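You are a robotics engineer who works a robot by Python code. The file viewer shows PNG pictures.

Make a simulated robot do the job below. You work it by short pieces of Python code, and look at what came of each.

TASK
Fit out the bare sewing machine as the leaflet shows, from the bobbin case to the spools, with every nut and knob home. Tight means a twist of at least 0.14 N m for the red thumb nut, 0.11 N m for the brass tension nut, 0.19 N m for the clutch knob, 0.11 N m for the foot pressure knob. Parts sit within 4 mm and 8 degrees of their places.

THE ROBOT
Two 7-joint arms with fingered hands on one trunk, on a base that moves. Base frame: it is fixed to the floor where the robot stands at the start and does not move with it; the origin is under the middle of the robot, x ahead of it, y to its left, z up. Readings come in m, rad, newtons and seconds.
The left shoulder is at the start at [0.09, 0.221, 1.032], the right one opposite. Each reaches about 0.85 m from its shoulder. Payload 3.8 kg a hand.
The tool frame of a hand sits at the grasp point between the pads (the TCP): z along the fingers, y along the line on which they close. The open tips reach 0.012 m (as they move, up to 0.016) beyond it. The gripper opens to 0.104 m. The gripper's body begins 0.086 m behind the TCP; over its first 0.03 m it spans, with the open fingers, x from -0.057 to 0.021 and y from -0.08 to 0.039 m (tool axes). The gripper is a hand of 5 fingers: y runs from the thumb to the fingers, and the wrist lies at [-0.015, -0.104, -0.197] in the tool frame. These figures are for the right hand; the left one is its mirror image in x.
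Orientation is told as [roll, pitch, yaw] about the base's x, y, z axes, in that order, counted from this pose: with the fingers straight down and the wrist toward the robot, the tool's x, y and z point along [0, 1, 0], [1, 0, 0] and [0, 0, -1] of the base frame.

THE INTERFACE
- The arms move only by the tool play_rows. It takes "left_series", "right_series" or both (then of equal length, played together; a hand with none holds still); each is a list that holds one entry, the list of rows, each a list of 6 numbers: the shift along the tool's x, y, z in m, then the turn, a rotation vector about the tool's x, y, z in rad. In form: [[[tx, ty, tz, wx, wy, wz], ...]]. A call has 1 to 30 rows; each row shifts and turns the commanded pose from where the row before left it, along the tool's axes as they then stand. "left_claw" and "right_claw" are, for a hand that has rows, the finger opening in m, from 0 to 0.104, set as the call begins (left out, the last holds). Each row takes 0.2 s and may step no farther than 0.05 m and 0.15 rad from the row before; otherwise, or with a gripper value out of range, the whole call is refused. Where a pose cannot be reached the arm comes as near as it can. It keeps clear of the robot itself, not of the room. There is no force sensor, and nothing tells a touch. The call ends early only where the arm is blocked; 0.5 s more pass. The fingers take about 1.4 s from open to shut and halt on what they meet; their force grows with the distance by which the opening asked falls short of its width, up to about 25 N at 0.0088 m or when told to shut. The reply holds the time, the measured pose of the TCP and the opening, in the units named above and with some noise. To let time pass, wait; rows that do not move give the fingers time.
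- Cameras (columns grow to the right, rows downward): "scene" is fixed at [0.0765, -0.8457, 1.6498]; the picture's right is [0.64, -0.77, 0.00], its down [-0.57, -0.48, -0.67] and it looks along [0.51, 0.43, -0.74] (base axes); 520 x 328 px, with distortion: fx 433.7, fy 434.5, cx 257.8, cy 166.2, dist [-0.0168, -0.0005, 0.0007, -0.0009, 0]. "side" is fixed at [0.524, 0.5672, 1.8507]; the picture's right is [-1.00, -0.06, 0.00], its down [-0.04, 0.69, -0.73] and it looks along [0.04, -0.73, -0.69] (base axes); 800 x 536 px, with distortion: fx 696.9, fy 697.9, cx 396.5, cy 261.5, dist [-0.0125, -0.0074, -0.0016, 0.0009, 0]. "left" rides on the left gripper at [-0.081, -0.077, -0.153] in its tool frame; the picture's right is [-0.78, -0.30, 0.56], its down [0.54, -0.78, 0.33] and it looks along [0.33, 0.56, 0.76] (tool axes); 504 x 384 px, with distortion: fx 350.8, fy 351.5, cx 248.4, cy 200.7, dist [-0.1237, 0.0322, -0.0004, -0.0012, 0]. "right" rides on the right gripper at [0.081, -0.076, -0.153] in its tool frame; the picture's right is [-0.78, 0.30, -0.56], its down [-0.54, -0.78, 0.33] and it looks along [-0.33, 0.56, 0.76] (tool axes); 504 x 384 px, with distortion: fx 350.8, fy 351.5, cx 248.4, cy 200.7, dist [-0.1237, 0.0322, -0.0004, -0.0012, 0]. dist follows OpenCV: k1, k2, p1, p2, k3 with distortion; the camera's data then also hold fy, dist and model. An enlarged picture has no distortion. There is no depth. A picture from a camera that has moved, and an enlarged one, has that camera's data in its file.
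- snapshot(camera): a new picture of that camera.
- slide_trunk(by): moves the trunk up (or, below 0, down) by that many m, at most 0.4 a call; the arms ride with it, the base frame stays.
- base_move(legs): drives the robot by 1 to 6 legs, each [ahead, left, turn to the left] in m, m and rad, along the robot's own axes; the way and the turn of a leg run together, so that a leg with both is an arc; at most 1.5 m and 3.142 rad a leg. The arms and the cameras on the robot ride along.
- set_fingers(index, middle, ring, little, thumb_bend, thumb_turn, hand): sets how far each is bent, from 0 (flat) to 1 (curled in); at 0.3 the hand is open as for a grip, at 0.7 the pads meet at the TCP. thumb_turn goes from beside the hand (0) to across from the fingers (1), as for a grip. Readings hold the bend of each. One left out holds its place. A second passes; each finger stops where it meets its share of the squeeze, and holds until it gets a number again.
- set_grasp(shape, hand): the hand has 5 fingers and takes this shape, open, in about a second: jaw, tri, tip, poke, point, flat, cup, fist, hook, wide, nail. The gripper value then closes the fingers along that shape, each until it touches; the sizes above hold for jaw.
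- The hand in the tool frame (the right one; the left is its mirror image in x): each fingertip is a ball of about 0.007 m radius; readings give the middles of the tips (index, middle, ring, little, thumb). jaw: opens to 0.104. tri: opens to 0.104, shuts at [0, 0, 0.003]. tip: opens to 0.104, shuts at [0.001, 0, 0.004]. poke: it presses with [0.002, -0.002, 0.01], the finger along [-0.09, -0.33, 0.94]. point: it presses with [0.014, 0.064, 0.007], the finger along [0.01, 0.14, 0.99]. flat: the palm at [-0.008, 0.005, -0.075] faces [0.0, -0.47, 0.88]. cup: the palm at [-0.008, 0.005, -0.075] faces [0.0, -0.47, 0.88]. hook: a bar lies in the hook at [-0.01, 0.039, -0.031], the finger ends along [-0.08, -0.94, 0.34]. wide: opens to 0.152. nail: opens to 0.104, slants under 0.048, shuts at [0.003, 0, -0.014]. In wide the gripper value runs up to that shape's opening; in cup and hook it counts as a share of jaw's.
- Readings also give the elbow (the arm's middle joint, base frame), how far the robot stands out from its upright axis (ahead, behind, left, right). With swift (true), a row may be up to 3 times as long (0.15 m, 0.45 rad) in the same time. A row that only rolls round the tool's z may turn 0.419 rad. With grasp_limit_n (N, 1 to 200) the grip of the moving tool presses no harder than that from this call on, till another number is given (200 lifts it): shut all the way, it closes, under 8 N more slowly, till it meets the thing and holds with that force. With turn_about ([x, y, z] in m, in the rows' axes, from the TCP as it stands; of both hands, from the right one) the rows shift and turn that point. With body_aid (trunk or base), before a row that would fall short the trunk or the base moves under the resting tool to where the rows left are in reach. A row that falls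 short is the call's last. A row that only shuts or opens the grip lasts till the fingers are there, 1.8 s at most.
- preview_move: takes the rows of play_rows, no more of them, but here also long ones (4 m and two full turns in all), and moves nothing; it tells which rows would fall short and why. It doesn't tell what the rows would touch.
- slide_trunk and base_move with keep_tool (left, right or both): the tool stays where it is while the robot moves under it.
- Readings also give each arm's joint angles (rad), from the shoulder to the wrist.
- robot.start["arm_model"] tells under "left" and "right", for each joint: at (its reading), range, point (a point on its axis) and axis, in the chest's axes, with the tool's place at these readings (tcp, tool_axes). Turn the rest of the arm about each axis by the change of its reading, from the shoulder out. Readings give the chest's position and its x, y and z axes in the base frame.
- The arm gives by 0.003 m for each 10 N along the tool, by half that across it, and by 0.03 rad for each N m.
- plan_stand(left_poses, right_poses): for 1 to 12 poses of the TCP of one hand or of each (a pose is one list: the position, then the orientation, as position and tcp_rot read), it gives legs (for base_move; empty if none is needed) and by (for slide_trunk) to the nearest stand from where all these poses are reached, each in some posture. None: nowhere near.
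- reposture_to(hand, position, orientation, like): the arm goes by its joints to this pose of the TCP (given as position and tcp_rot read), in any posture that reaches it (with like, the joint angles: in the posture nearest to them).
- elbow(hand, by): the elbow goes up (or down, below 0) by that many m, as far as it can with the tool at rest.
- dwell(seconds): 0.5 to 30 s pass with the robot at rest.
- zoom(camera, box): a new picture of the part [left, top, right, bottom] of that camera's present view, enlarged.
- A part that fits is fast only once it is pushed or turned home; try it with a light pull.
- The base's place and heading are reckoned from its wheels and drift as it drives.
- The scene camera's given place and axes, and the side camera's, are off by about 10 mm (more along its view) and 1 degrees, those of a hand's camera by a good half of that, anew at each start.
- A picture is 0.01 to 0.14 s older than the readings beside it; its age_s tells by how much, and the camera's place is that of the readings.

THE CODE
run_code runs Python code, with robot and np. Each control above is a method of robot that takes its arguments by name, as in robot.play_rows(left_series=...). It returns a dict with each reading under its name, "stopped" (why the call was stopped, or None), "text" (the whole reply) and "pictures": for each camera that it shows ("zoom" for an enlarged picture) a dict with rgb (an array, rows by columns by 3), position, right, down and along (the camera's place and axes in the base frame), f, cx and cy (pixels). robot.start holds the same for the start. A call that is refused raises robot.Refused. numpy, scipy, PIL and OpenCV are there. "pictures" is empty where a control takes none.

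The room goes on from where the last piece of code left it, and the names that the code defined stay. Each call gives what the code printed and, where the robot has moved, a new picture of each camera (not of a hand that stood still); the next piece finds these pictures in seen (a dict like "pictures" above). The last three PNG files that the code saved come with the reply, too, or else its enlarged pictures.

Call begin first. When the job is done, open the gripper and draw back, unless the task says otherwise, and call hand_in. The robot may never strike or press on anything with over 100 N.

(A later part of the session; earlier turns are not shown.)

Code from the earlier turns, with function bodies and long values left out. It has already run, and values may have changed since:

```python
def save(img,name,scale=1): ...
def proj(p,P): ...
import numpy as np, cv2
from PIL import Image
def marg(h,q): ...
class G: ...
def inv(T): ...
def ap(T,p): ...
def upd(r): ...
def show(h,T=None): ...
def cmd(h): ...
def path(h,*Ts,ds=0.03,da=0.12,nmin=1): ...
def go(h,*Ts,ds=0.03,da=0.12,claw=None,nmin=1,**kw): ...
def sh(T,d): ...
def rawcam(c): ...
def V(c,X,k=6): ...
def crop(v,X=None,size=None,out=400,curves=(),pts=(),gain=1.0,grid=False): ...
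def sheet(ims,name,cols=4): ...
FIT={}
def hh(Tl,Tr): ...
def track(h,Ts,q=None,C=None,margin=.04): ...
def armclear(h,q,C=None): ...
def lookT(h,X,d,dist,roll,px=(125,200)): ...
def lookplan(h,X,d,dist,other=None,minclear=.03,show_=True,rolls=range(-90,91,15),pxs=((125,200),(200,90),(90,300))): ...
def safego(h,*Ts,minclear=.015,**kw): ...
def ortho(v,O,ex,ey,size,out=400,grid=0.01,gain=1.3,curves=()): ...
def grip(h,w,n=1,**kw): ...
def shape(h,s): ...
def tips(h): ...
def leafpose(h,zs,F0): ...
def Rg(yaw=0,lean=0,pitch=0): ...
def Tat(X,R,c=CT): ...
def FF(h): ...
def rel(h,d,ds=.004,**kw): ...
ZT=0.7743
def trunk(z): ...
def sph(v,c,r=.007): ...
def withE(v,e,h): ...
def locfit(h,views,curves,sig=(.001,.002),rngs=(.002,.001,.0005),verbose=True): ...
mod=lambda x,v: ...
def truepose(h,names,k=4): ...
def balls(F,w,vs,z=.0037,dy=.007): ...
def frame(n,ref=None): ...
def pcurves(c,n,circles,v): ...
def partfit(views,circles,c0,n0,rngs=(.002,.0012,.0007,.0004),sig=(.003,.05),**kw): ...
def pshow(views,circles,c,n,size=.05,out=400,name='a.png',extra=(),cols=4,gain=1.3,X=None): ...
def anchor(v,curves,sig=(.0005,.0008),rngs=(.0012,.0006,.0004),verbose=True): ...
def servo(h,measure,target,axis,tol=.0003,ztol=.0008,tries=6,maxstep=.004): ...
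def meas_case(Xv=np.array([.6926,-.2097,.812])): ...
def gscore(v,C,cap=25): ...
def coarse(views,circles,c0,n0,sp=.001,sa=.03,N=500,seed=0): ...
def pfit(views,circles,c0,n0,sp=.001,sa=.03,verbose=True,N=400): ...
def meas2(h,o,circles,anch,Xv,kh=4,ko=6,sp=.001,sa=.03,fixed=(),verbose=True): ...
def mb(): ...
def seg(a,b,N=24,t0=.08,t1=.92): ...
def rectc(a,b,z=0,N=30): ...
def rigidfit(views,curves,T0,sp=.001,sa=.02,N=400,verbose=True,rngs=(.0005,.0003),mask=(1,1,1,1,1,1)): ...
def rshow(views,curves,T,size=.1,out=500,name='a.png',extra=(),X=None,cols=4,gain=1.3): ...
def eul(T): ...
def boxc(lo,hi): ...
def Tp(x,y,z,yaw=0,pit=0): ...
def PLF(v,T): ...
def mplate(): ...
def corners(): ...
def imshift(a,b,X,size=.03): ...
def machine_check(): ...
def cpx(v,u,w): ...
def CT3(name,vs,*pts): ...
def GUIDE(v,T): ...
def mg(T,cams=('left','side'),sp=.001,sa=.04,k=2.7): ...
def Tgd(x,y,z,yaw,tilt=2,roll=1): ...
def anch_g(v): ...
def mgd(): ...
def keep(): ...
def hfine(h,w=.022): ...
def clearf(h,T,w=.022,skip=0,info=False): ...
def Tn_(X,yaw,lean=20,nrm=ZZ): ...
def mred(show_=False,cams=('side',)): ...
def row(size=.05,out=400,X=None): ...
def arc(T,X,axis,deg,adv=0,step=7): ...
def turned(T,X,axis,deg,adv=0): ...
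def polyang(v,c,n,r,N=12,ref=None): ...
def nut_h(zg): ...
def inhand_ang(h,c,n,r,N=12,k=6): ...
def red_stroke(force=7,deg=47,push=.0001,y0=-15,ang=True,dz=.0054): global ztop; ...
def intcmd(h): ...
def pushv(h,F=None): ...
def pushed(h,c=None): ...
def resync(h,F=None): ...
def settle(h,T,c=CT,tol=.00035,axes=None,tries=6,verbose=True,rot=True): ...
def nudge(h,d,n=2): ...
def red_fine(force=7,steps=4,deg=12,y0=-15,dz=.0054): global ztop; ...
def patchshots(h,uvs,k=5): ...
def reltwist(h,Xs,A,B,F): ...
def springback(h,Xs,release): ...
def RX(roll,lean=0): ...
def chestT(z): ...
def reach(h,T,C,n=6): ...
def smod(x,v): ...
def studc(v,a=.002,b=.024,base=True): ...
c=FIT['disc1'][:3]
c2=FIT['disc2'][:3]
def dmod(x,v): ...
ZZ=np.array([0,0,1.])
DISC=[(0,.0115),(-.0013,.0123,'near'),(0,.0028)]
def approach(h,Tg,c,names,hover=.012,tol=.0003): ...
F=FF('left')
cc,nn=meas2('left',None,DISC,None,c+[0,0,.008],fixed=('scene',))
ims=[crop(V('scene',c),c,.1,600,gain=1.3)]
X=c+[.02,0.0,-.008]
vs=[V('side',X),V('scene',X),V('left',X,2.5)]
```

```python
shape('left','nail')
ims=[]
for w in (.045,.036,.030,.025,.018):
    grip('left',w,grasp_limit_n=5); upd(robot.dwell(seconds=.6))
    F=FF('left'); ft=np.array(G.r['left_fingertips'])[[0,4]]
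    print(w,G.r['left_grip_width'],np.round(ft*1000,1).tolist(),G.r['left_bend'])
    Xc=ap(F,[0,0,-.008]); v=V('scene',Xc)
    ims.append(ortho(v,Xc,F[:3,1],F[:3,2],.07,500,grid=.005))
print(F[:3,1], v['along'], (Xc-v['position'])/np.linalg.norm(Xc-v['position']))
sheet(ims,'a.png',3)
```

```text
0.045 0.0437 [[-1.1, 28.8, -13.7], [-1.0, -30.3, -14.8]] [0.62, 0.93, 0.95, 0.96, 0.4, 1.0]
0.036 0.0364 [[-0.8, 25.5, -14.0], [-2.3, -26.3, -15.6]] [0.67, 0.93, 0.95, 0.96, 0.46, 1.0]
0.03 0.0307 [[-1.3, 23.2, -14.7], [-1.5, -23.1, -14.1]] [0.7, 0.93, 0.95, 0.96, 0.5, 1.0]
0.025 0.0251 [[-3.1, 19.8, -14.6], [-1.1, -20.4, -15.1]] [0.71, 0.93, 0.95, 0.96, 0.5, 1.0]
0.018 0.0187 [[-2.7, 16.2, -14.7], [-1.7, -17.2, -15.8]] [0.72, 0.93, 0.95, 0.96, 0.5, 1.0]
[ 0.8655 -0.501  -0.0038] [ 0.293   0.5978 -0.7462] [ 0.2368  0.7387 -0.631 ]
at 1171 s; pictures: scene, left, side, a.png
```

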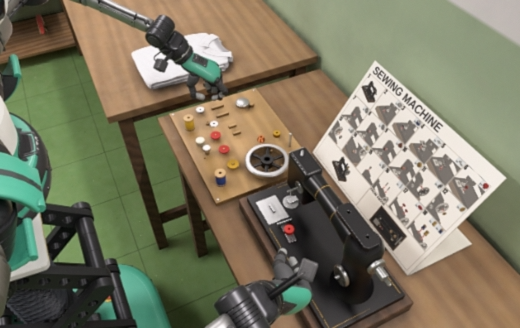

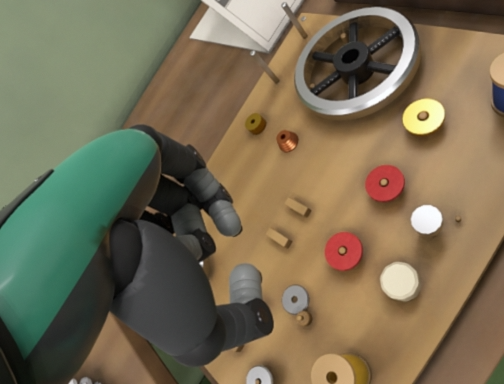

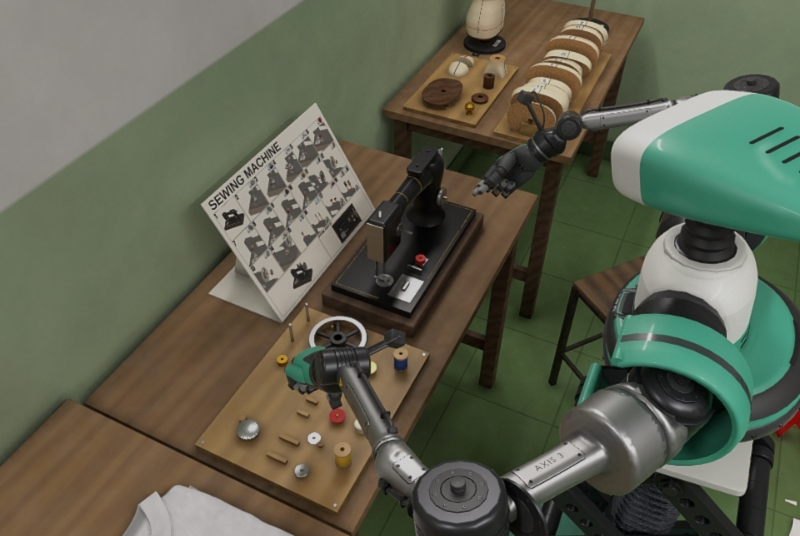

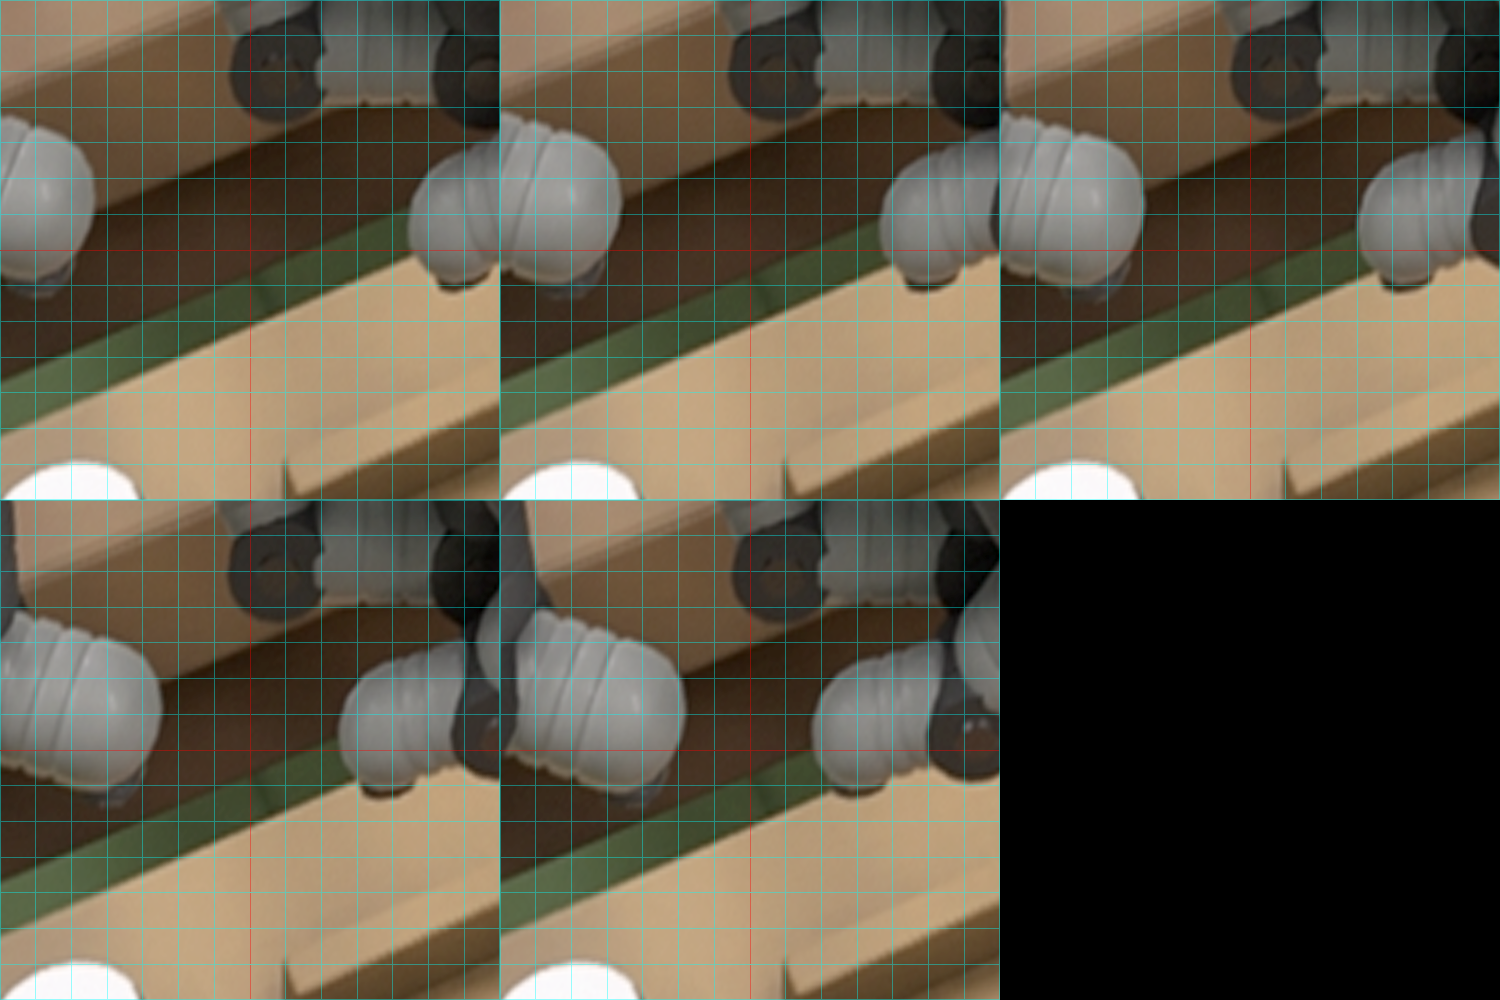

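```python
camR=rawcam('right')['position']; print(camR)
Xp=np.array([.655,-.19,.965]); d=Xp-camR; print(np.linalg.norm(d), proj(rawcam('right'),Xp)); d/=np.linalg.norm(d)
y=np.cross(d,ZZ); y/=np.linalg.norm(y); z=np.cross(d,y)
R=np.c_[d,y,z]; print(R, np.linalg.det(R))
CN=np.array([-.002,-.0003,-.0147])
Tv=Tat(Xp,R,CN); print(clearf('left',Tv,info=True),hh(Tv,cmd('right')),show('left',Tv))
safego('left',sh(cmd('left'),[-.01,-.05,.09]),Tv,minclear=0.0,claw=.025)
F=FF('left'); Xc=ap(F,CN); v=V('right',Xc,5)
ft=np.array(G.r['left_fingertips'])[[0,4]]
save(ortho(v,Xc,F[:3,1],F[:3,2],.07,1400,grid=.005,gain=1.6),'a.png'); print(ft)
```

```text
[ 0.5857 -0.5035  1.1123]
0.3532299794875604 [[ 62.1368 399.9244]]
[[ 0.1962  0.9764 -0.0901]
 [ 0.8874 -0.2159 -0.4073]
 [-0.4171  0.     -0.9088]] 1.0000000000000002
(0.0316, [-7, 37, -34]) 0.17773181168506955 left p=[ 0.6544 -0.1943  0.9508] rpy=[-24.7   0.  -12.5] w=0.0187 q=[ 1.9   1.1  -2.05  1.88  1.34 -0.64  0.37]
[[-0.0025  0.0187 -0.0142]
 [-0.0022 -0.0216 -0.0148]]
at 1174 s; pictures: scene, left, side, a.png
```

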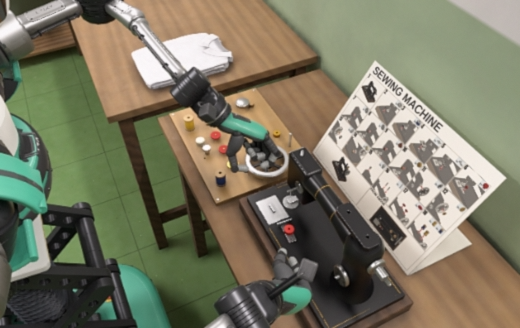

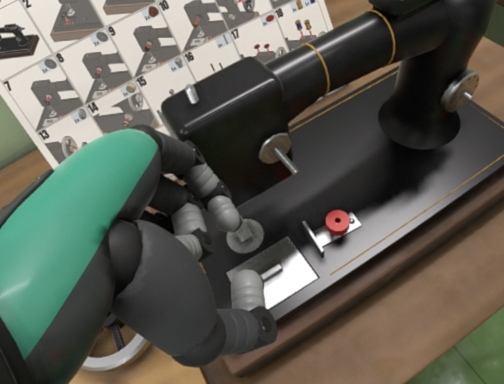

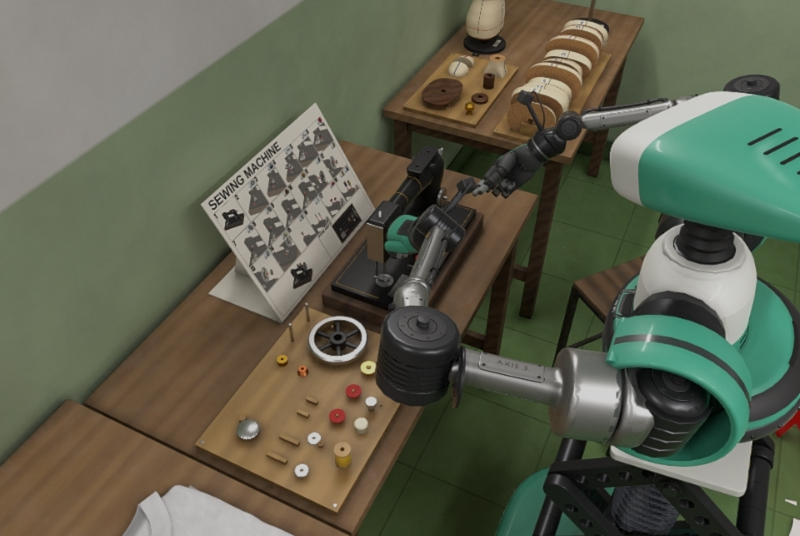

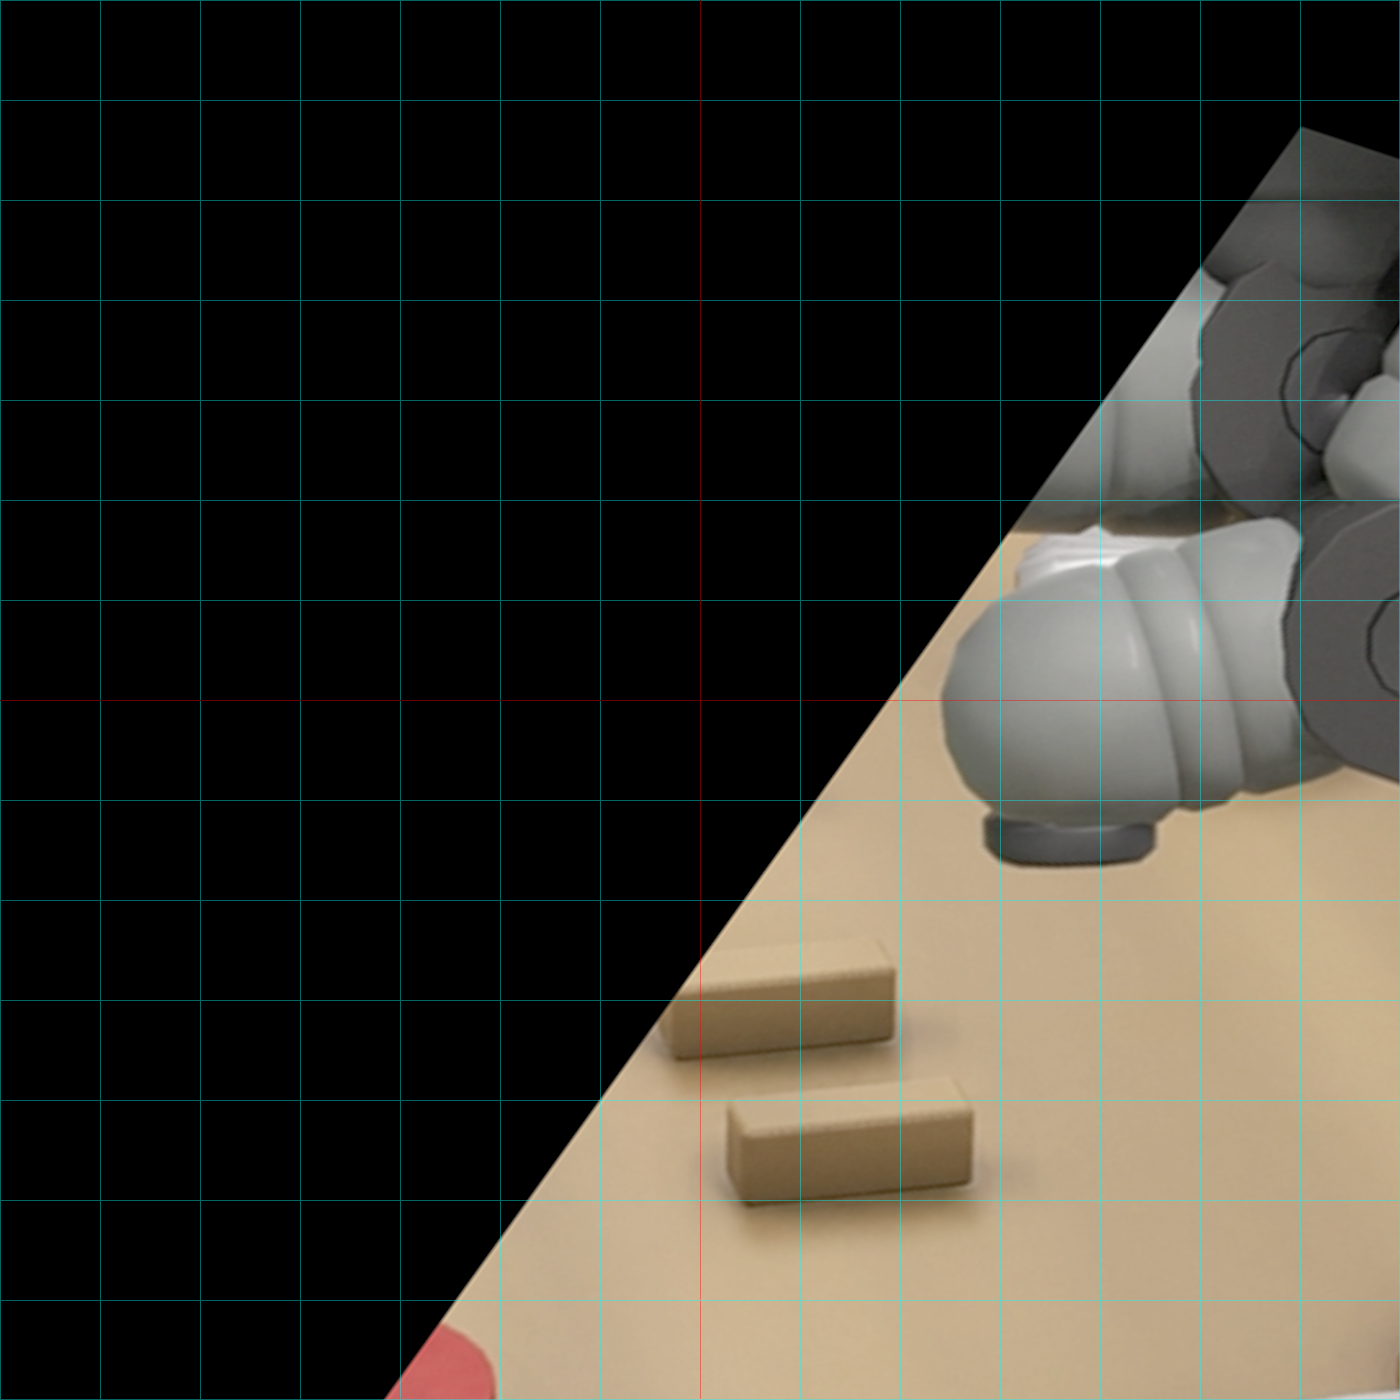

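```python
def aim(h,X,px):
    v=rawcam(h); Tc=v['T']; a=Tc[:3,:3]@np.array([(px[0]-v['cx'])/v['f'],(px[1]-v['cy'])/v['f'],1]); a/=np.linalg.norm(a)
    b=np.array(X)-Tc[:3,3]; b/=np.linalg.norm(b); w=np.cross(a,b); s=np.linalg.norm(w)
    return turned(cmd(h),Tc[:3,3],w/s,np.degrees(np.arctan2(s,a@b)))
T=aim('right',Xc,(95,300)); safego('right',T,minclear=.01)
F=FF('left'); Xc=ap(F,CN); v=V('right',Xc,4.5)
save(ortho(v,Xc,F[:3,1],F[:3,2],.07,1400,grid=.005,gain=1.6)[400:1050],'a.png'); print(tips('left'))
```

```text
[[-2.5, 18.7, -14.2], [8.8, -2.6, -47.2], [25.1, -7.3, -56.4], [37.0, -7.3, -62.6], [-2.2, -21.6, -14.8]]
at 1175 s; pictures: scene, right, side, a.png
```

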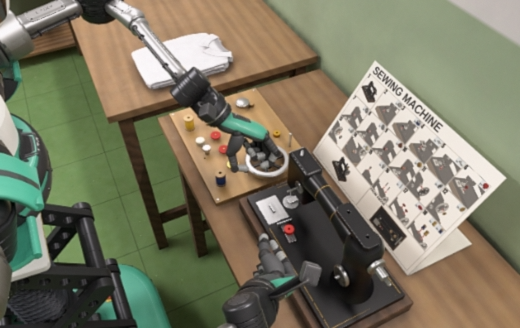

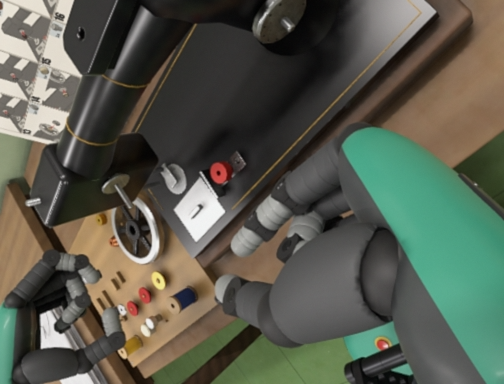

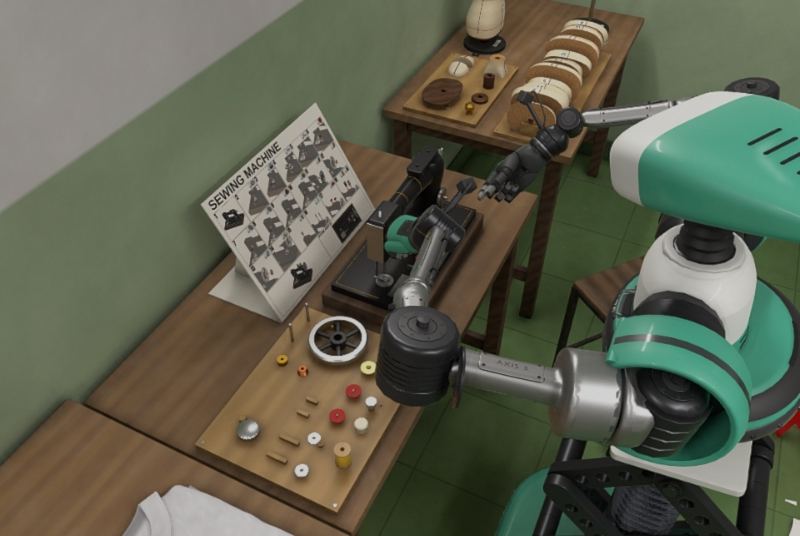

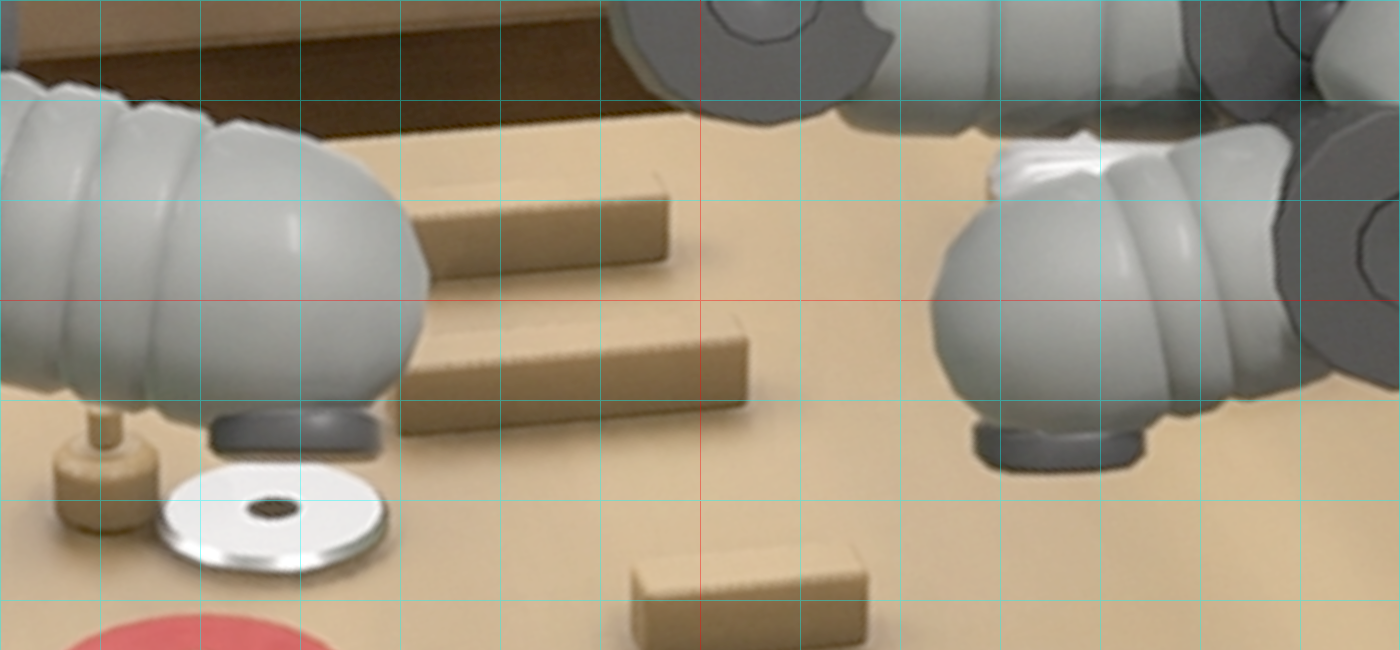

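```python
L_=np.array(Image.open('leaflet.png').convert('RGB')); print(L_.shape)
s=L_.shape[1]/2100
def lc(u,v,r,out=450): return cv2.resize(L_[int((v-r)*s):int((v+r)*s),int((u-r)*s):int((u+r)*s)],(out,out),interpolation=cv2.INTER_CUBIC)
ims=[lc(341,520,40),lc(677,520,40),lc(215,680,45),lc(552,680,45)]
D1=np.array([.6955,.1665,.7772])
v2=[V('side',D1),V('scene',D1)]
D1,n_=pfit(v2,[(0,.012),(0,.0028)],D1,ZZ,sp=.002,sa=.001); print(D1)
Xm=(D1+c2)/2
for d in ([.75,-.45,-.42],[.85,0,-.45],[.7,.5,-.45]):
    Tl=lookplan('left',Xm,d,.26,minclear=.02,rolls=range(-120,121,20))
    if Tl is not None: break
safego('left',sh(cmd('left'),[-.03,.1,0]),Tl,minclear=.005)
ims+=[crop(V('left',X),X,.035,450,gain=1.3) for X in (D1,c2)]+[crop(v,D1,.035,450,gain=1.3) for v in v2]
sheet(ims,'a.png',4)
```

```text
(1500, 2100, 3)
  fit [ 0.6972  0.1641  0.7723  0.     -0.    ] [(47, 138, 0.2), (12, 39, 0.52)]
[0.6972 0.1641 0.7723]
look [0.058 0.558 0.096 0.875] (60, (90, 300)) left p=[0.6616 0.2375 0.887 ] rpy=[ 37.1 -39.4 -80.1]
at 1179 s; pictures: scene, left, side, a.png
```

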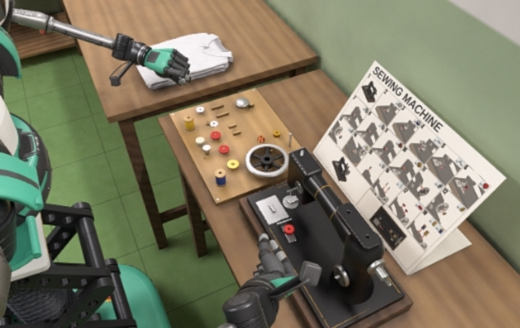

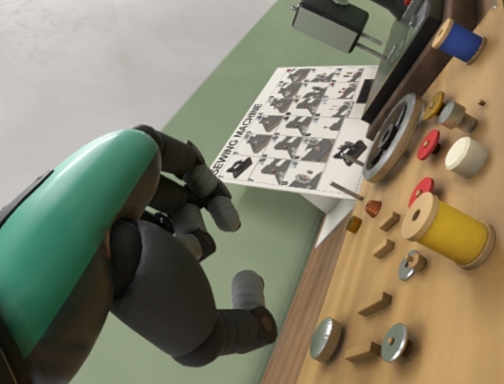

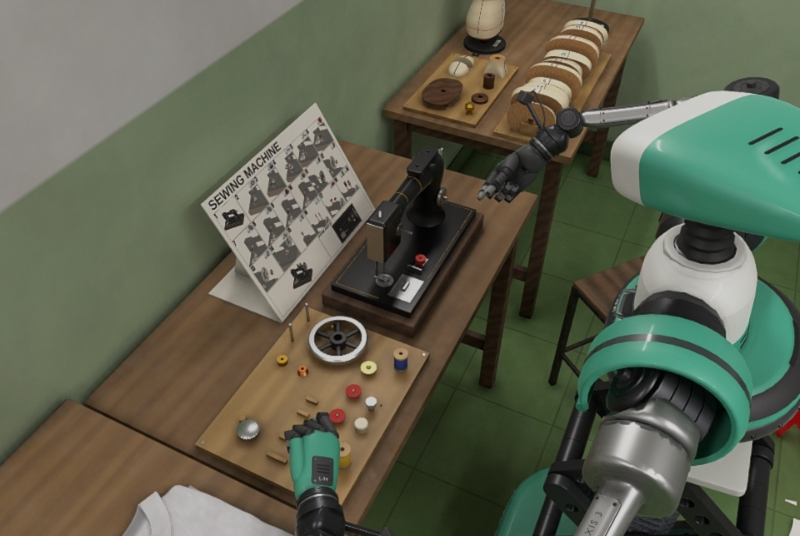

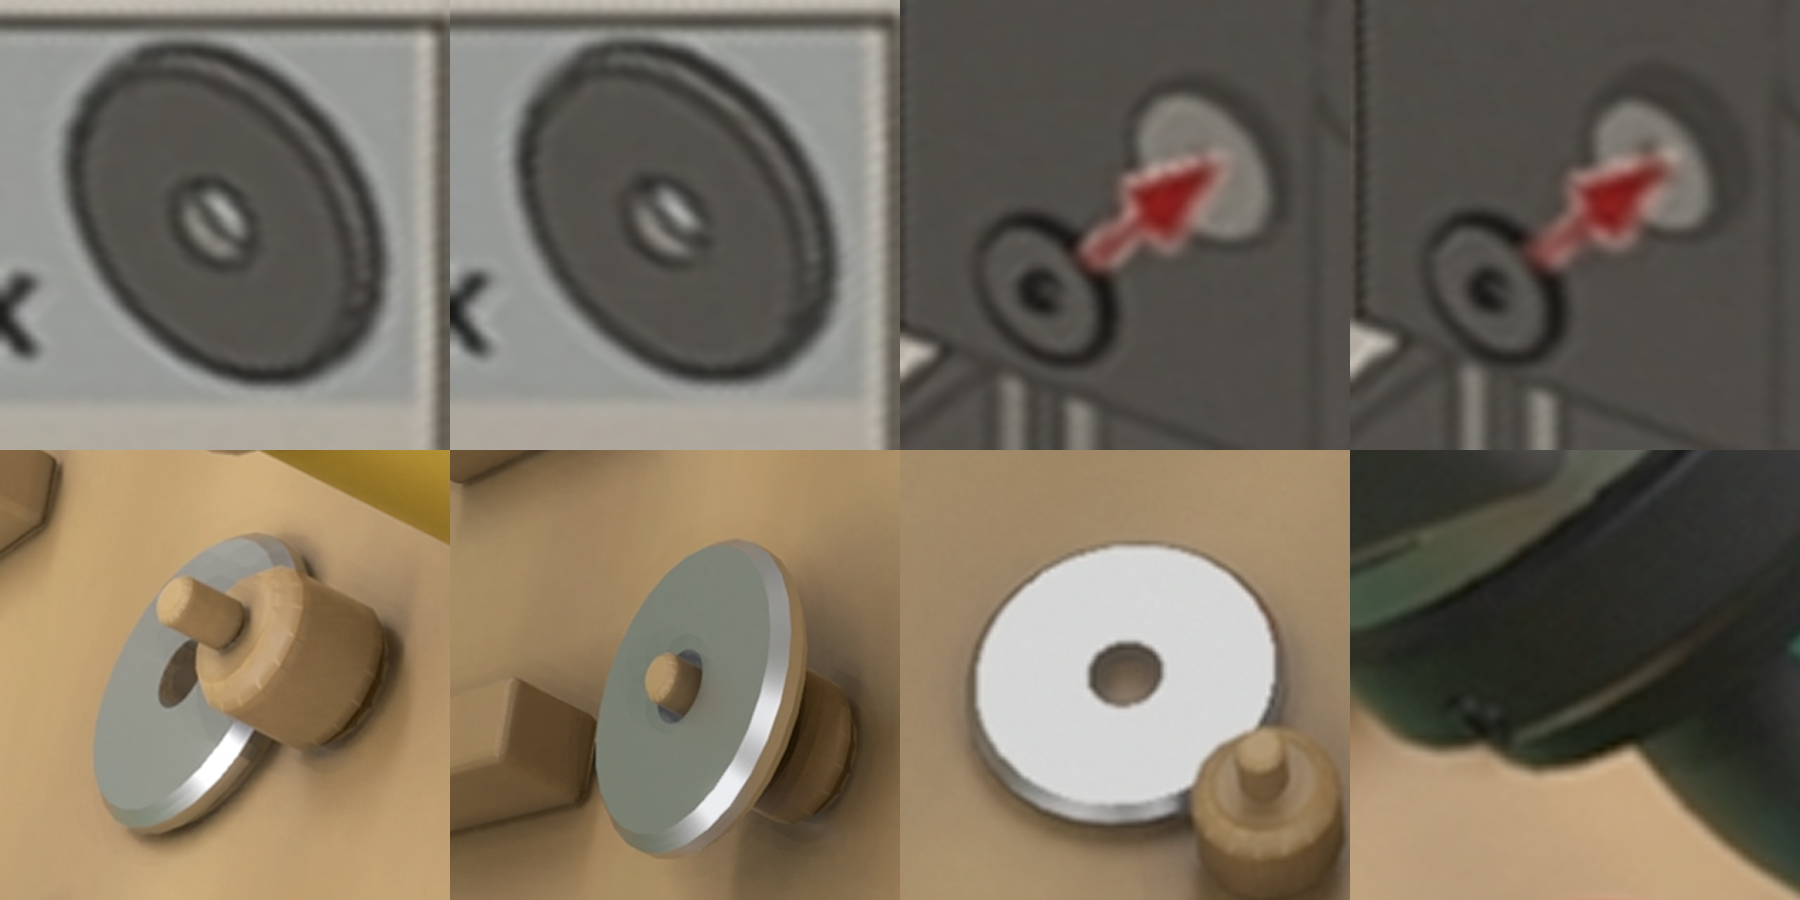

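```python
D1=np.array([.6955,.1665,.7772]); v2=[V('side',D1),V('scene',D1)]
D1,n_=pfit(v2,DISC,D1,ZZ,sp=.002,sa=.001); print(D1)
ims=[ortho(v,[.70,.17,.7773],[0,-1,0],[-1,0,0],.16,960,grid=.01) for v in v2]
sheet(ims,'a.png',2); pshow(v2,DISC,D1,n_,name='b.png')
for yaw in (-120,-105,-90,-80,45,60,70,85):
    Tk=Tat(np.r_[D1[:2],ZT+.008],Rg(yaw),CN); qs=track('left',path('left',sh(Tk,[0,0,.1]),Tk,ds=.06,da=.25))
    print(yaw,None if qs is None else (round(marg('left',qs[-1]),2),np.round(qs[-1],2)))
```

```text
fit [ 0.6939  0.1627  0.781  -0.      0.0001] [(10, 19, 0.15), (139, 171, 0.06)]
[0.6939 0.1627 0.781 ]
-120 (np.float64(0.47), array([ 1.32,  0.49, -1.47,  0.64, -1.12,  1.54,  1.09]))
-105 (np.float64(0.66), array([ 1.28,  0.63, -1.45,  0.86, -1.08,  1.35,  1.36]))
-90 (np.float64(0.87), array([ 1.26,  0.76, -1.46,  1.06, -1.07,  1.14,  1.61]))
-80 (np.float64(1.01), array([ 1.25,  0.83, -1.48,  1.18, -1.09,  1.  ,  1.8 ]))
45 None
60 None
70 None
85 (np.float64(0.21), array([ 0.56, -0.19, -0.05,  1.35,  2.33,  1.75, -1.71]))
at 1179 s; pictures: a.png, b.png
```

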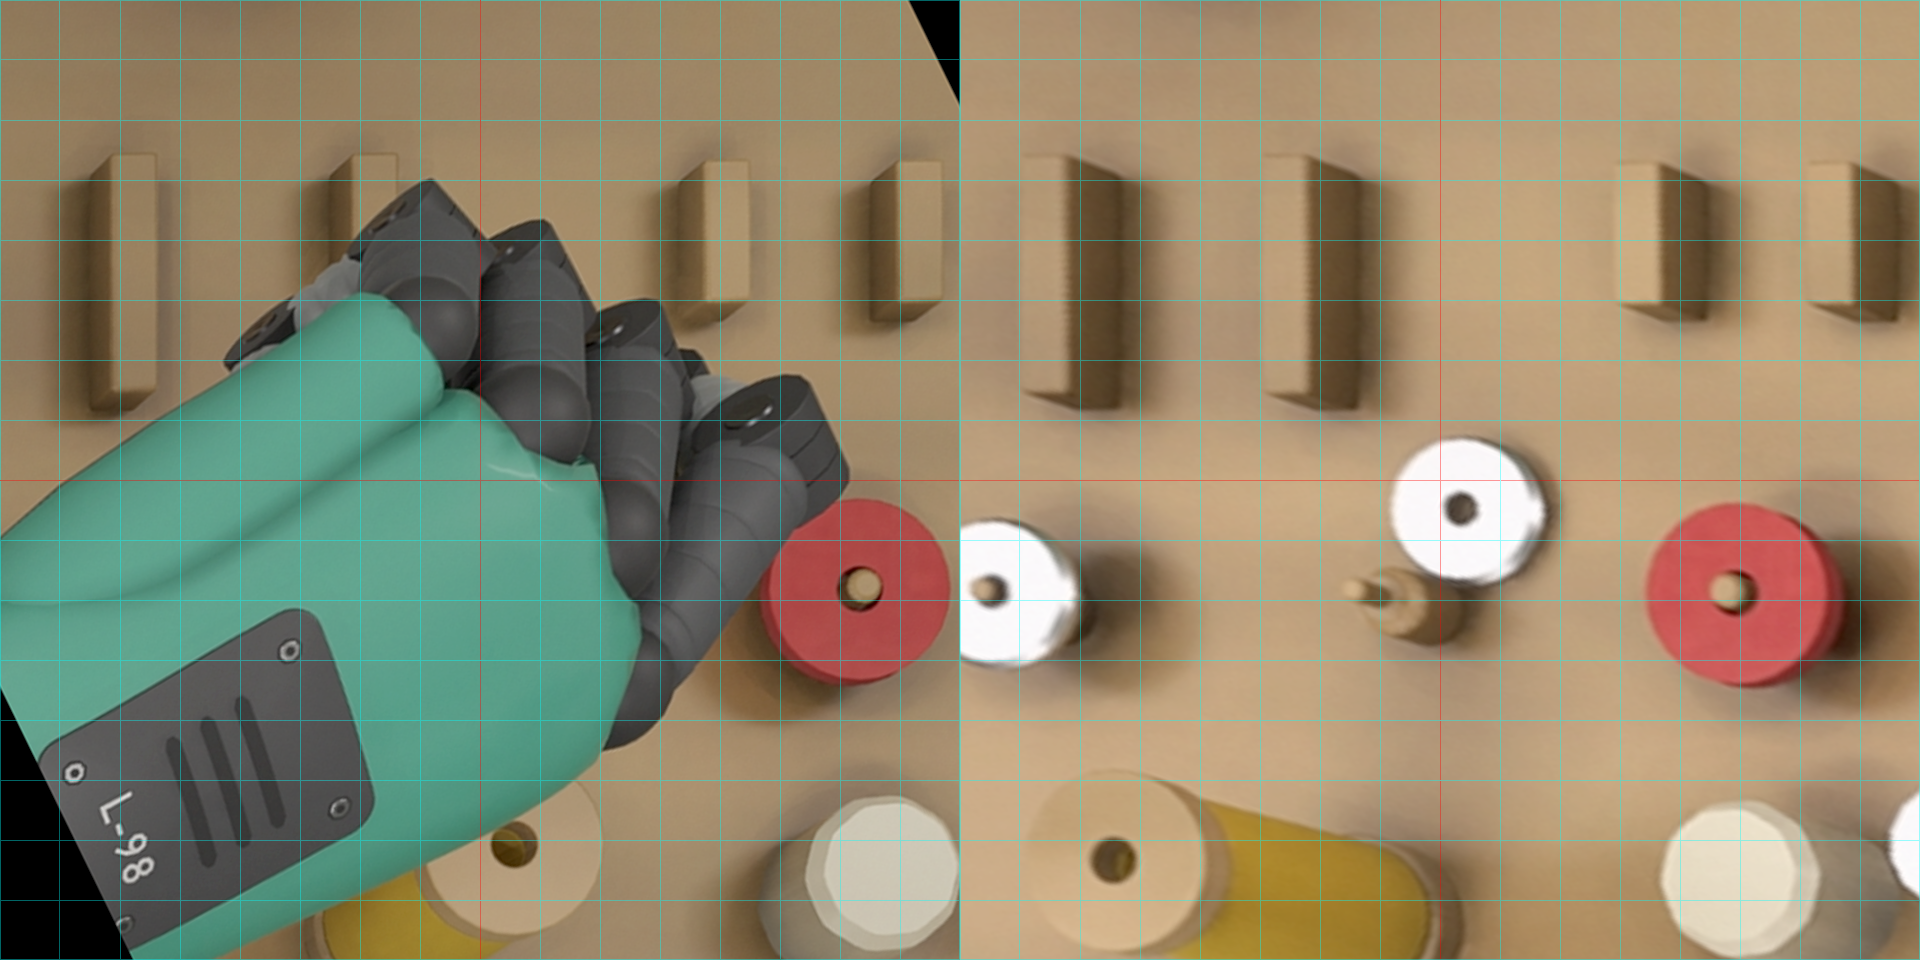

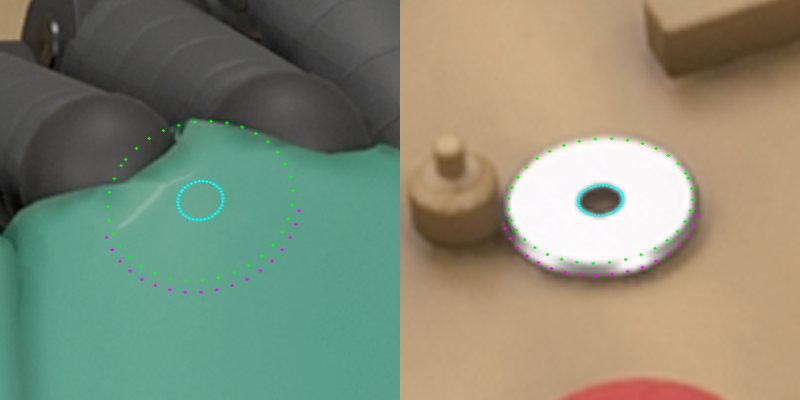

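```python
D1,n_=pfit(vs[:2],DISC,np.array([.6953,.1668,.7773]),ZZ,sp=.001,sa=.001); print(D1)
FIT['d1']=np.r_[D1,.0115,.0028]
CN=np.array([-.0022,-.0005,-.0147])
Tg=Tat(np.r_[D1[:2],ZT+.0115],Rg(-78),CN)
go('left',sh(Tg,[0,0,.09]),claw=.028)
go('left',sh(Tg,[0,0,.025]),ds=.012)
F=approach('left',Tg,CN,['d1','felt2','felt1'],hover=.016)
v3=[V('side',D1),V('scene',D1),V('left',D1,2)]
ft=np.array(G.r['left_fingertips'])[[0,4]]
sheet([crop(v,D1,.12,650,gain=1.3) for v in v3],'a.png',4); print(ap(F,ft),ft*1000)
```

```text
fit [ 0.6953  0.1667  0.7773  0.     -0.    ] [(157, 163, 0.05), (139, 171, 0.05)]
[0.6953 0.1667 0.7773]
  loc [-0.2   0.32  0.59] [-0.03 -0.    0.05] [(54, 57), (68, 72), (70, 72)]
settled 6 [-0.22  0.03 -0.29] [ 0.   -0.18  0.26]
  loc [-0.64  0.13  0.46] [ 0.02  0.01 -0.02] [(49, 58), (70, 72), (70, 72)]
true err mm [-0.65 -0.16 -0.42]
[[0.6995 0.1462 0.7851]
 [0.69   0.1872 0.7859]] [[ -1.7  20.4 -14.4]
 [ -2.3 -21.7 -15.2]]
at 1188 s; pictures: scene, left, side, a.png
```

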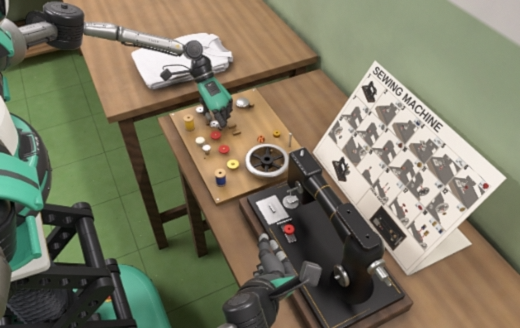

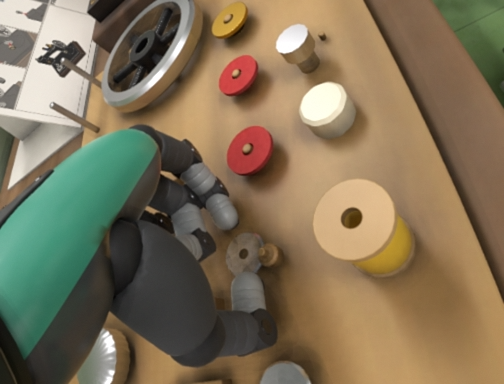

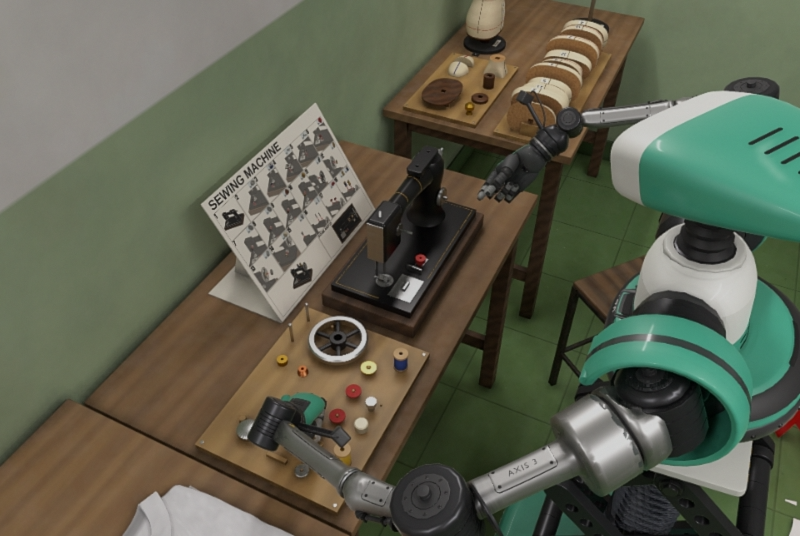

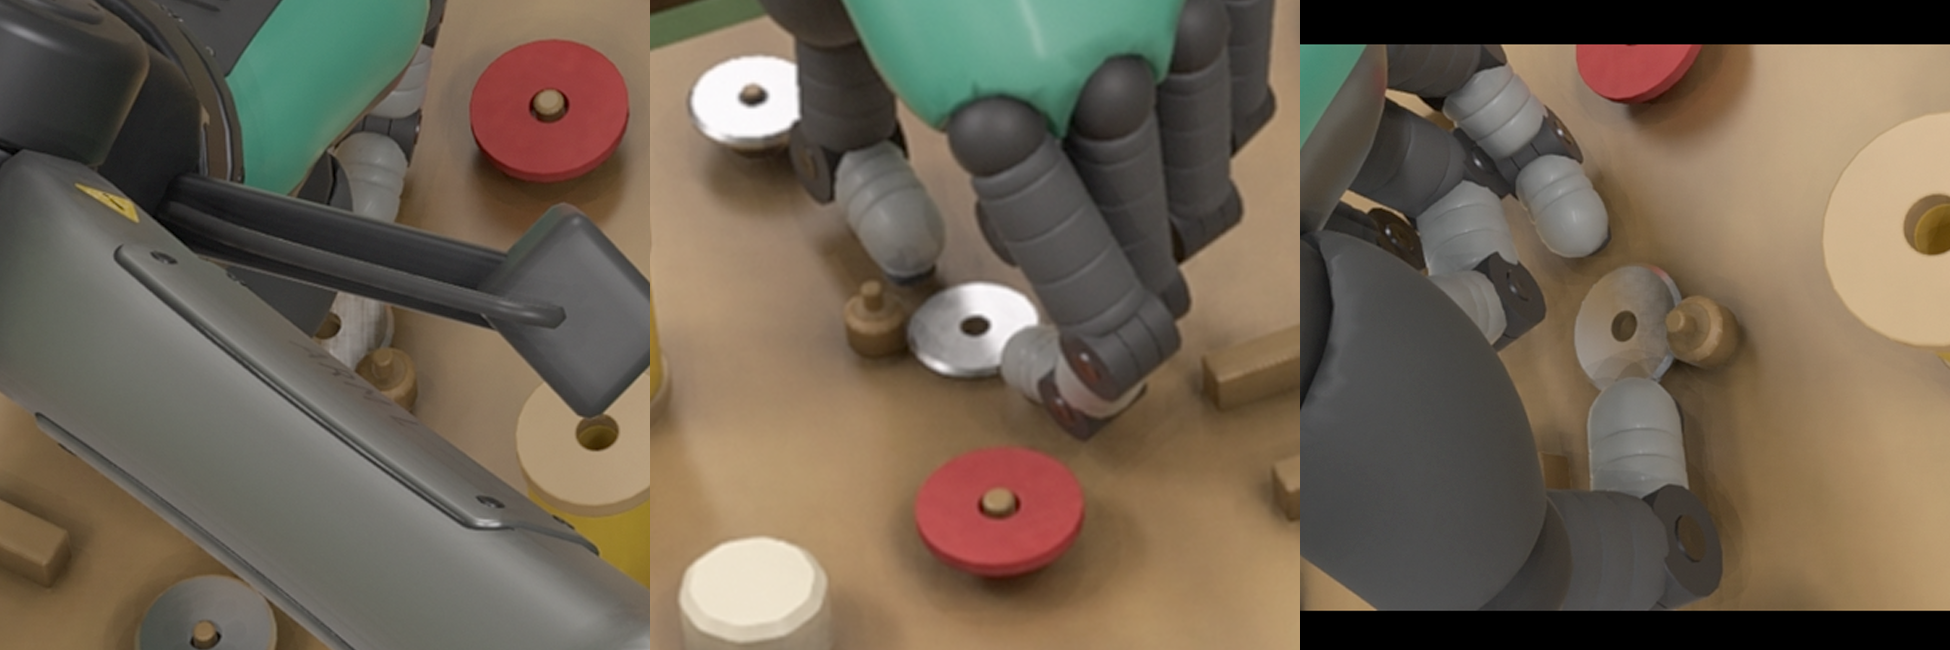

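```python
rel('left',[.0006,0,-.0048],ds=.0025)
F,e=truepose('left',['d1','felt2','felt1']); ft=np.array(G.r['left_fingertips'])[[0,4]]
print((ap(F,ft)-[D1[0],D1[1],ZT])*1000, ft*1000, pushv('left')*1000)
ims=[crop(V('scene',D1),D1,.06,480,gain=1.3),crop(V('left',D1,3),D1,.06,480,gain=1.3)]
grip('left',0.0,grasp_limit_n=5); print(G.r['left_grip_width'],tips('left')[::4])
ims+=[crop(V('scene',D1),D1,.06,480,gain=1.3),crop(V('left',D1,3),D1,.06,480,gain=1.3)]
sheet(ims,'a.png',4)
```

```text
loc [0.06 0.14 0.56] [ 0.01 -0.    0.  ] [(55, 61), (70, 72), (70, 72)]
[[  4.5924 -21.0542   7.5221]
 [ -4.913   19.9643   8.2569]] [[ -1.7  20.4 -14.4]
 [ -2.3 -21.7 -15.2]] [ 0.3057 -0.1144 -3.1506]
0.0218 [[-2.5, 17.7, -14.4], [-1.7, -18.2, -15.2]]
at 1189 s; pictures: scene, left, side, a.png
```

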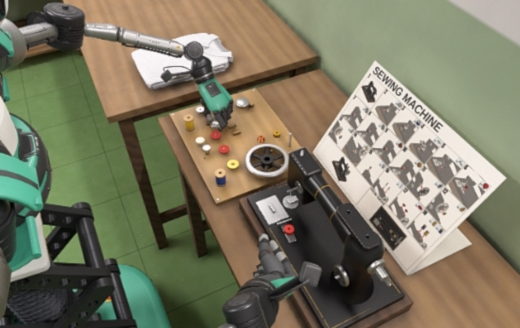

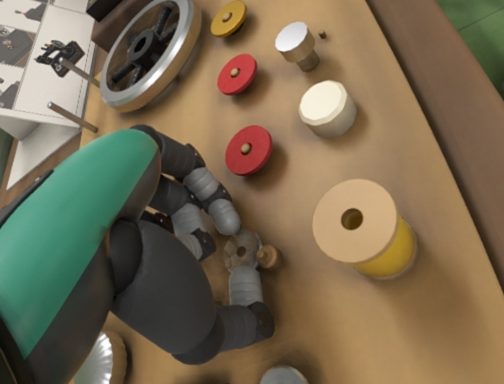

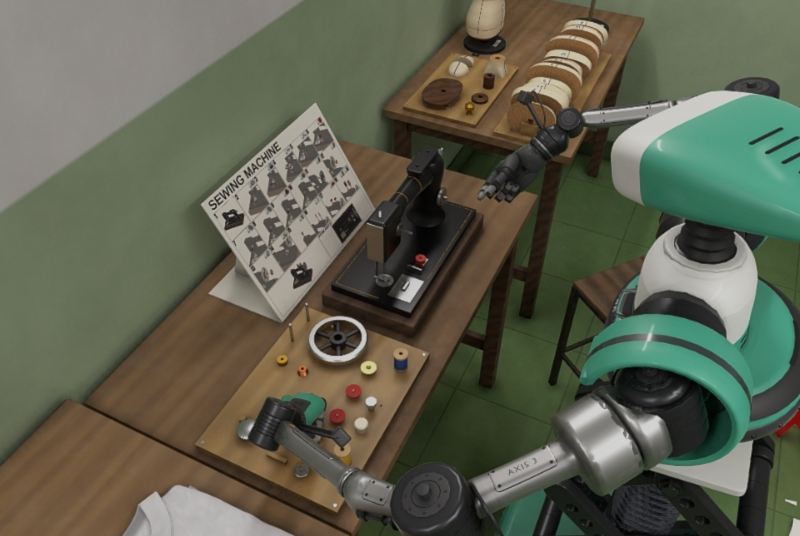

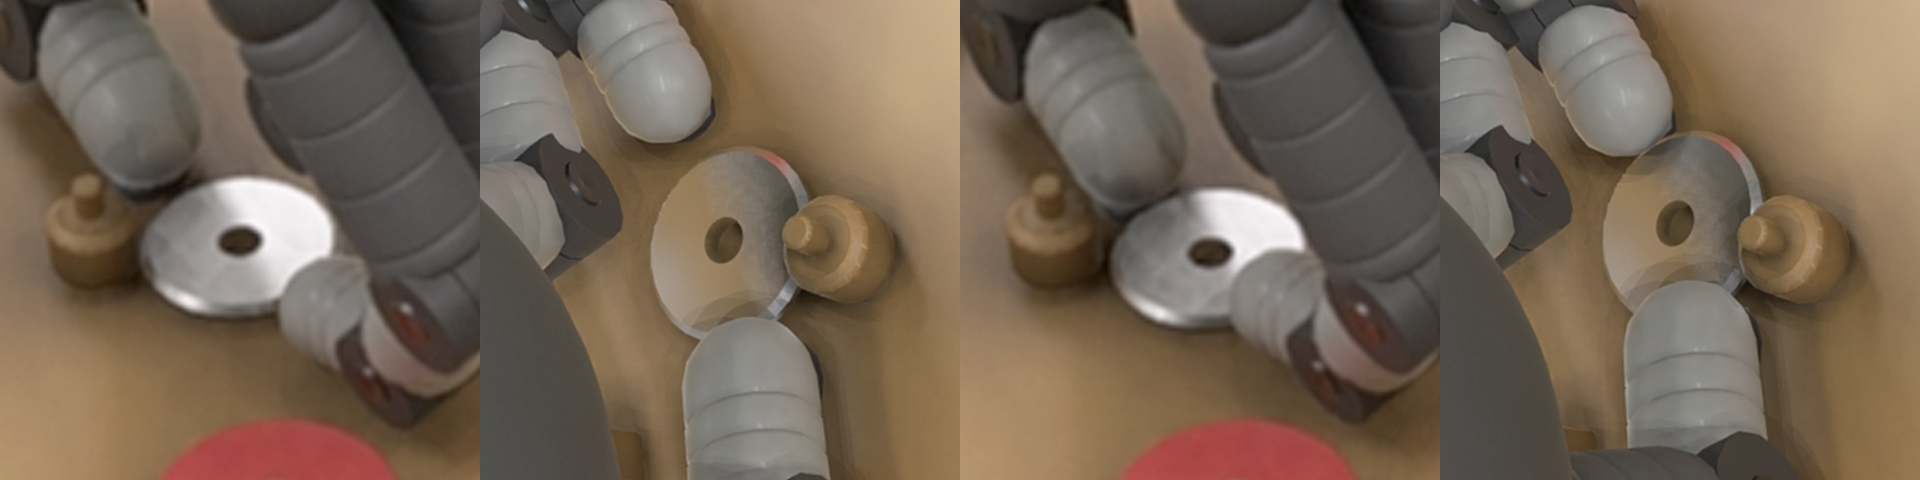

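```python
ims=[]
for dz_ in (.003,.002,.002):
    rel('left',[0,0,dz_],ds=.0015); print(G.r['left_grip_width'],tips('left')[::4],pushv('left')*1000)
    ims+=[crop(V('scene',D1),D1,.06,480,gain=1.3),crop(V('left',D1,3),D1,.06,480,gain=1.3)]
upd(robot.dwell(seconds=2)); print(G.r['left_grip_width'],tips('left')[::4])
ims+=[crop(V('scene',D1),D1,.06,480,gain=1.3),crop(V('left',D1,3),D1,.06,480,gain=1.3)]
sheet(ims,'a.png',4)
```

```text
0.0191 [[-3.0, 16.8, -14.8], [-1.7, -18.2, -15.2]] [-0.3801  0.9155 -0.9207]
0.019 [[-3.0, 16.8, -14.8], [-1.7, -18.2, -15.2]] [-1.1004 -0.2349  0.5107]
0.0178 [[-2.3, 15.7, -12.4], [-2.2, -16.3, -16.0]] [-0.2199  0.4883  0.293 ]
0.0177 [[-2.7, 16.1, -14.1], [-1.8, -18.1, -14.1]]
at 1194 s; pictures: scene, left, side, a.png
```

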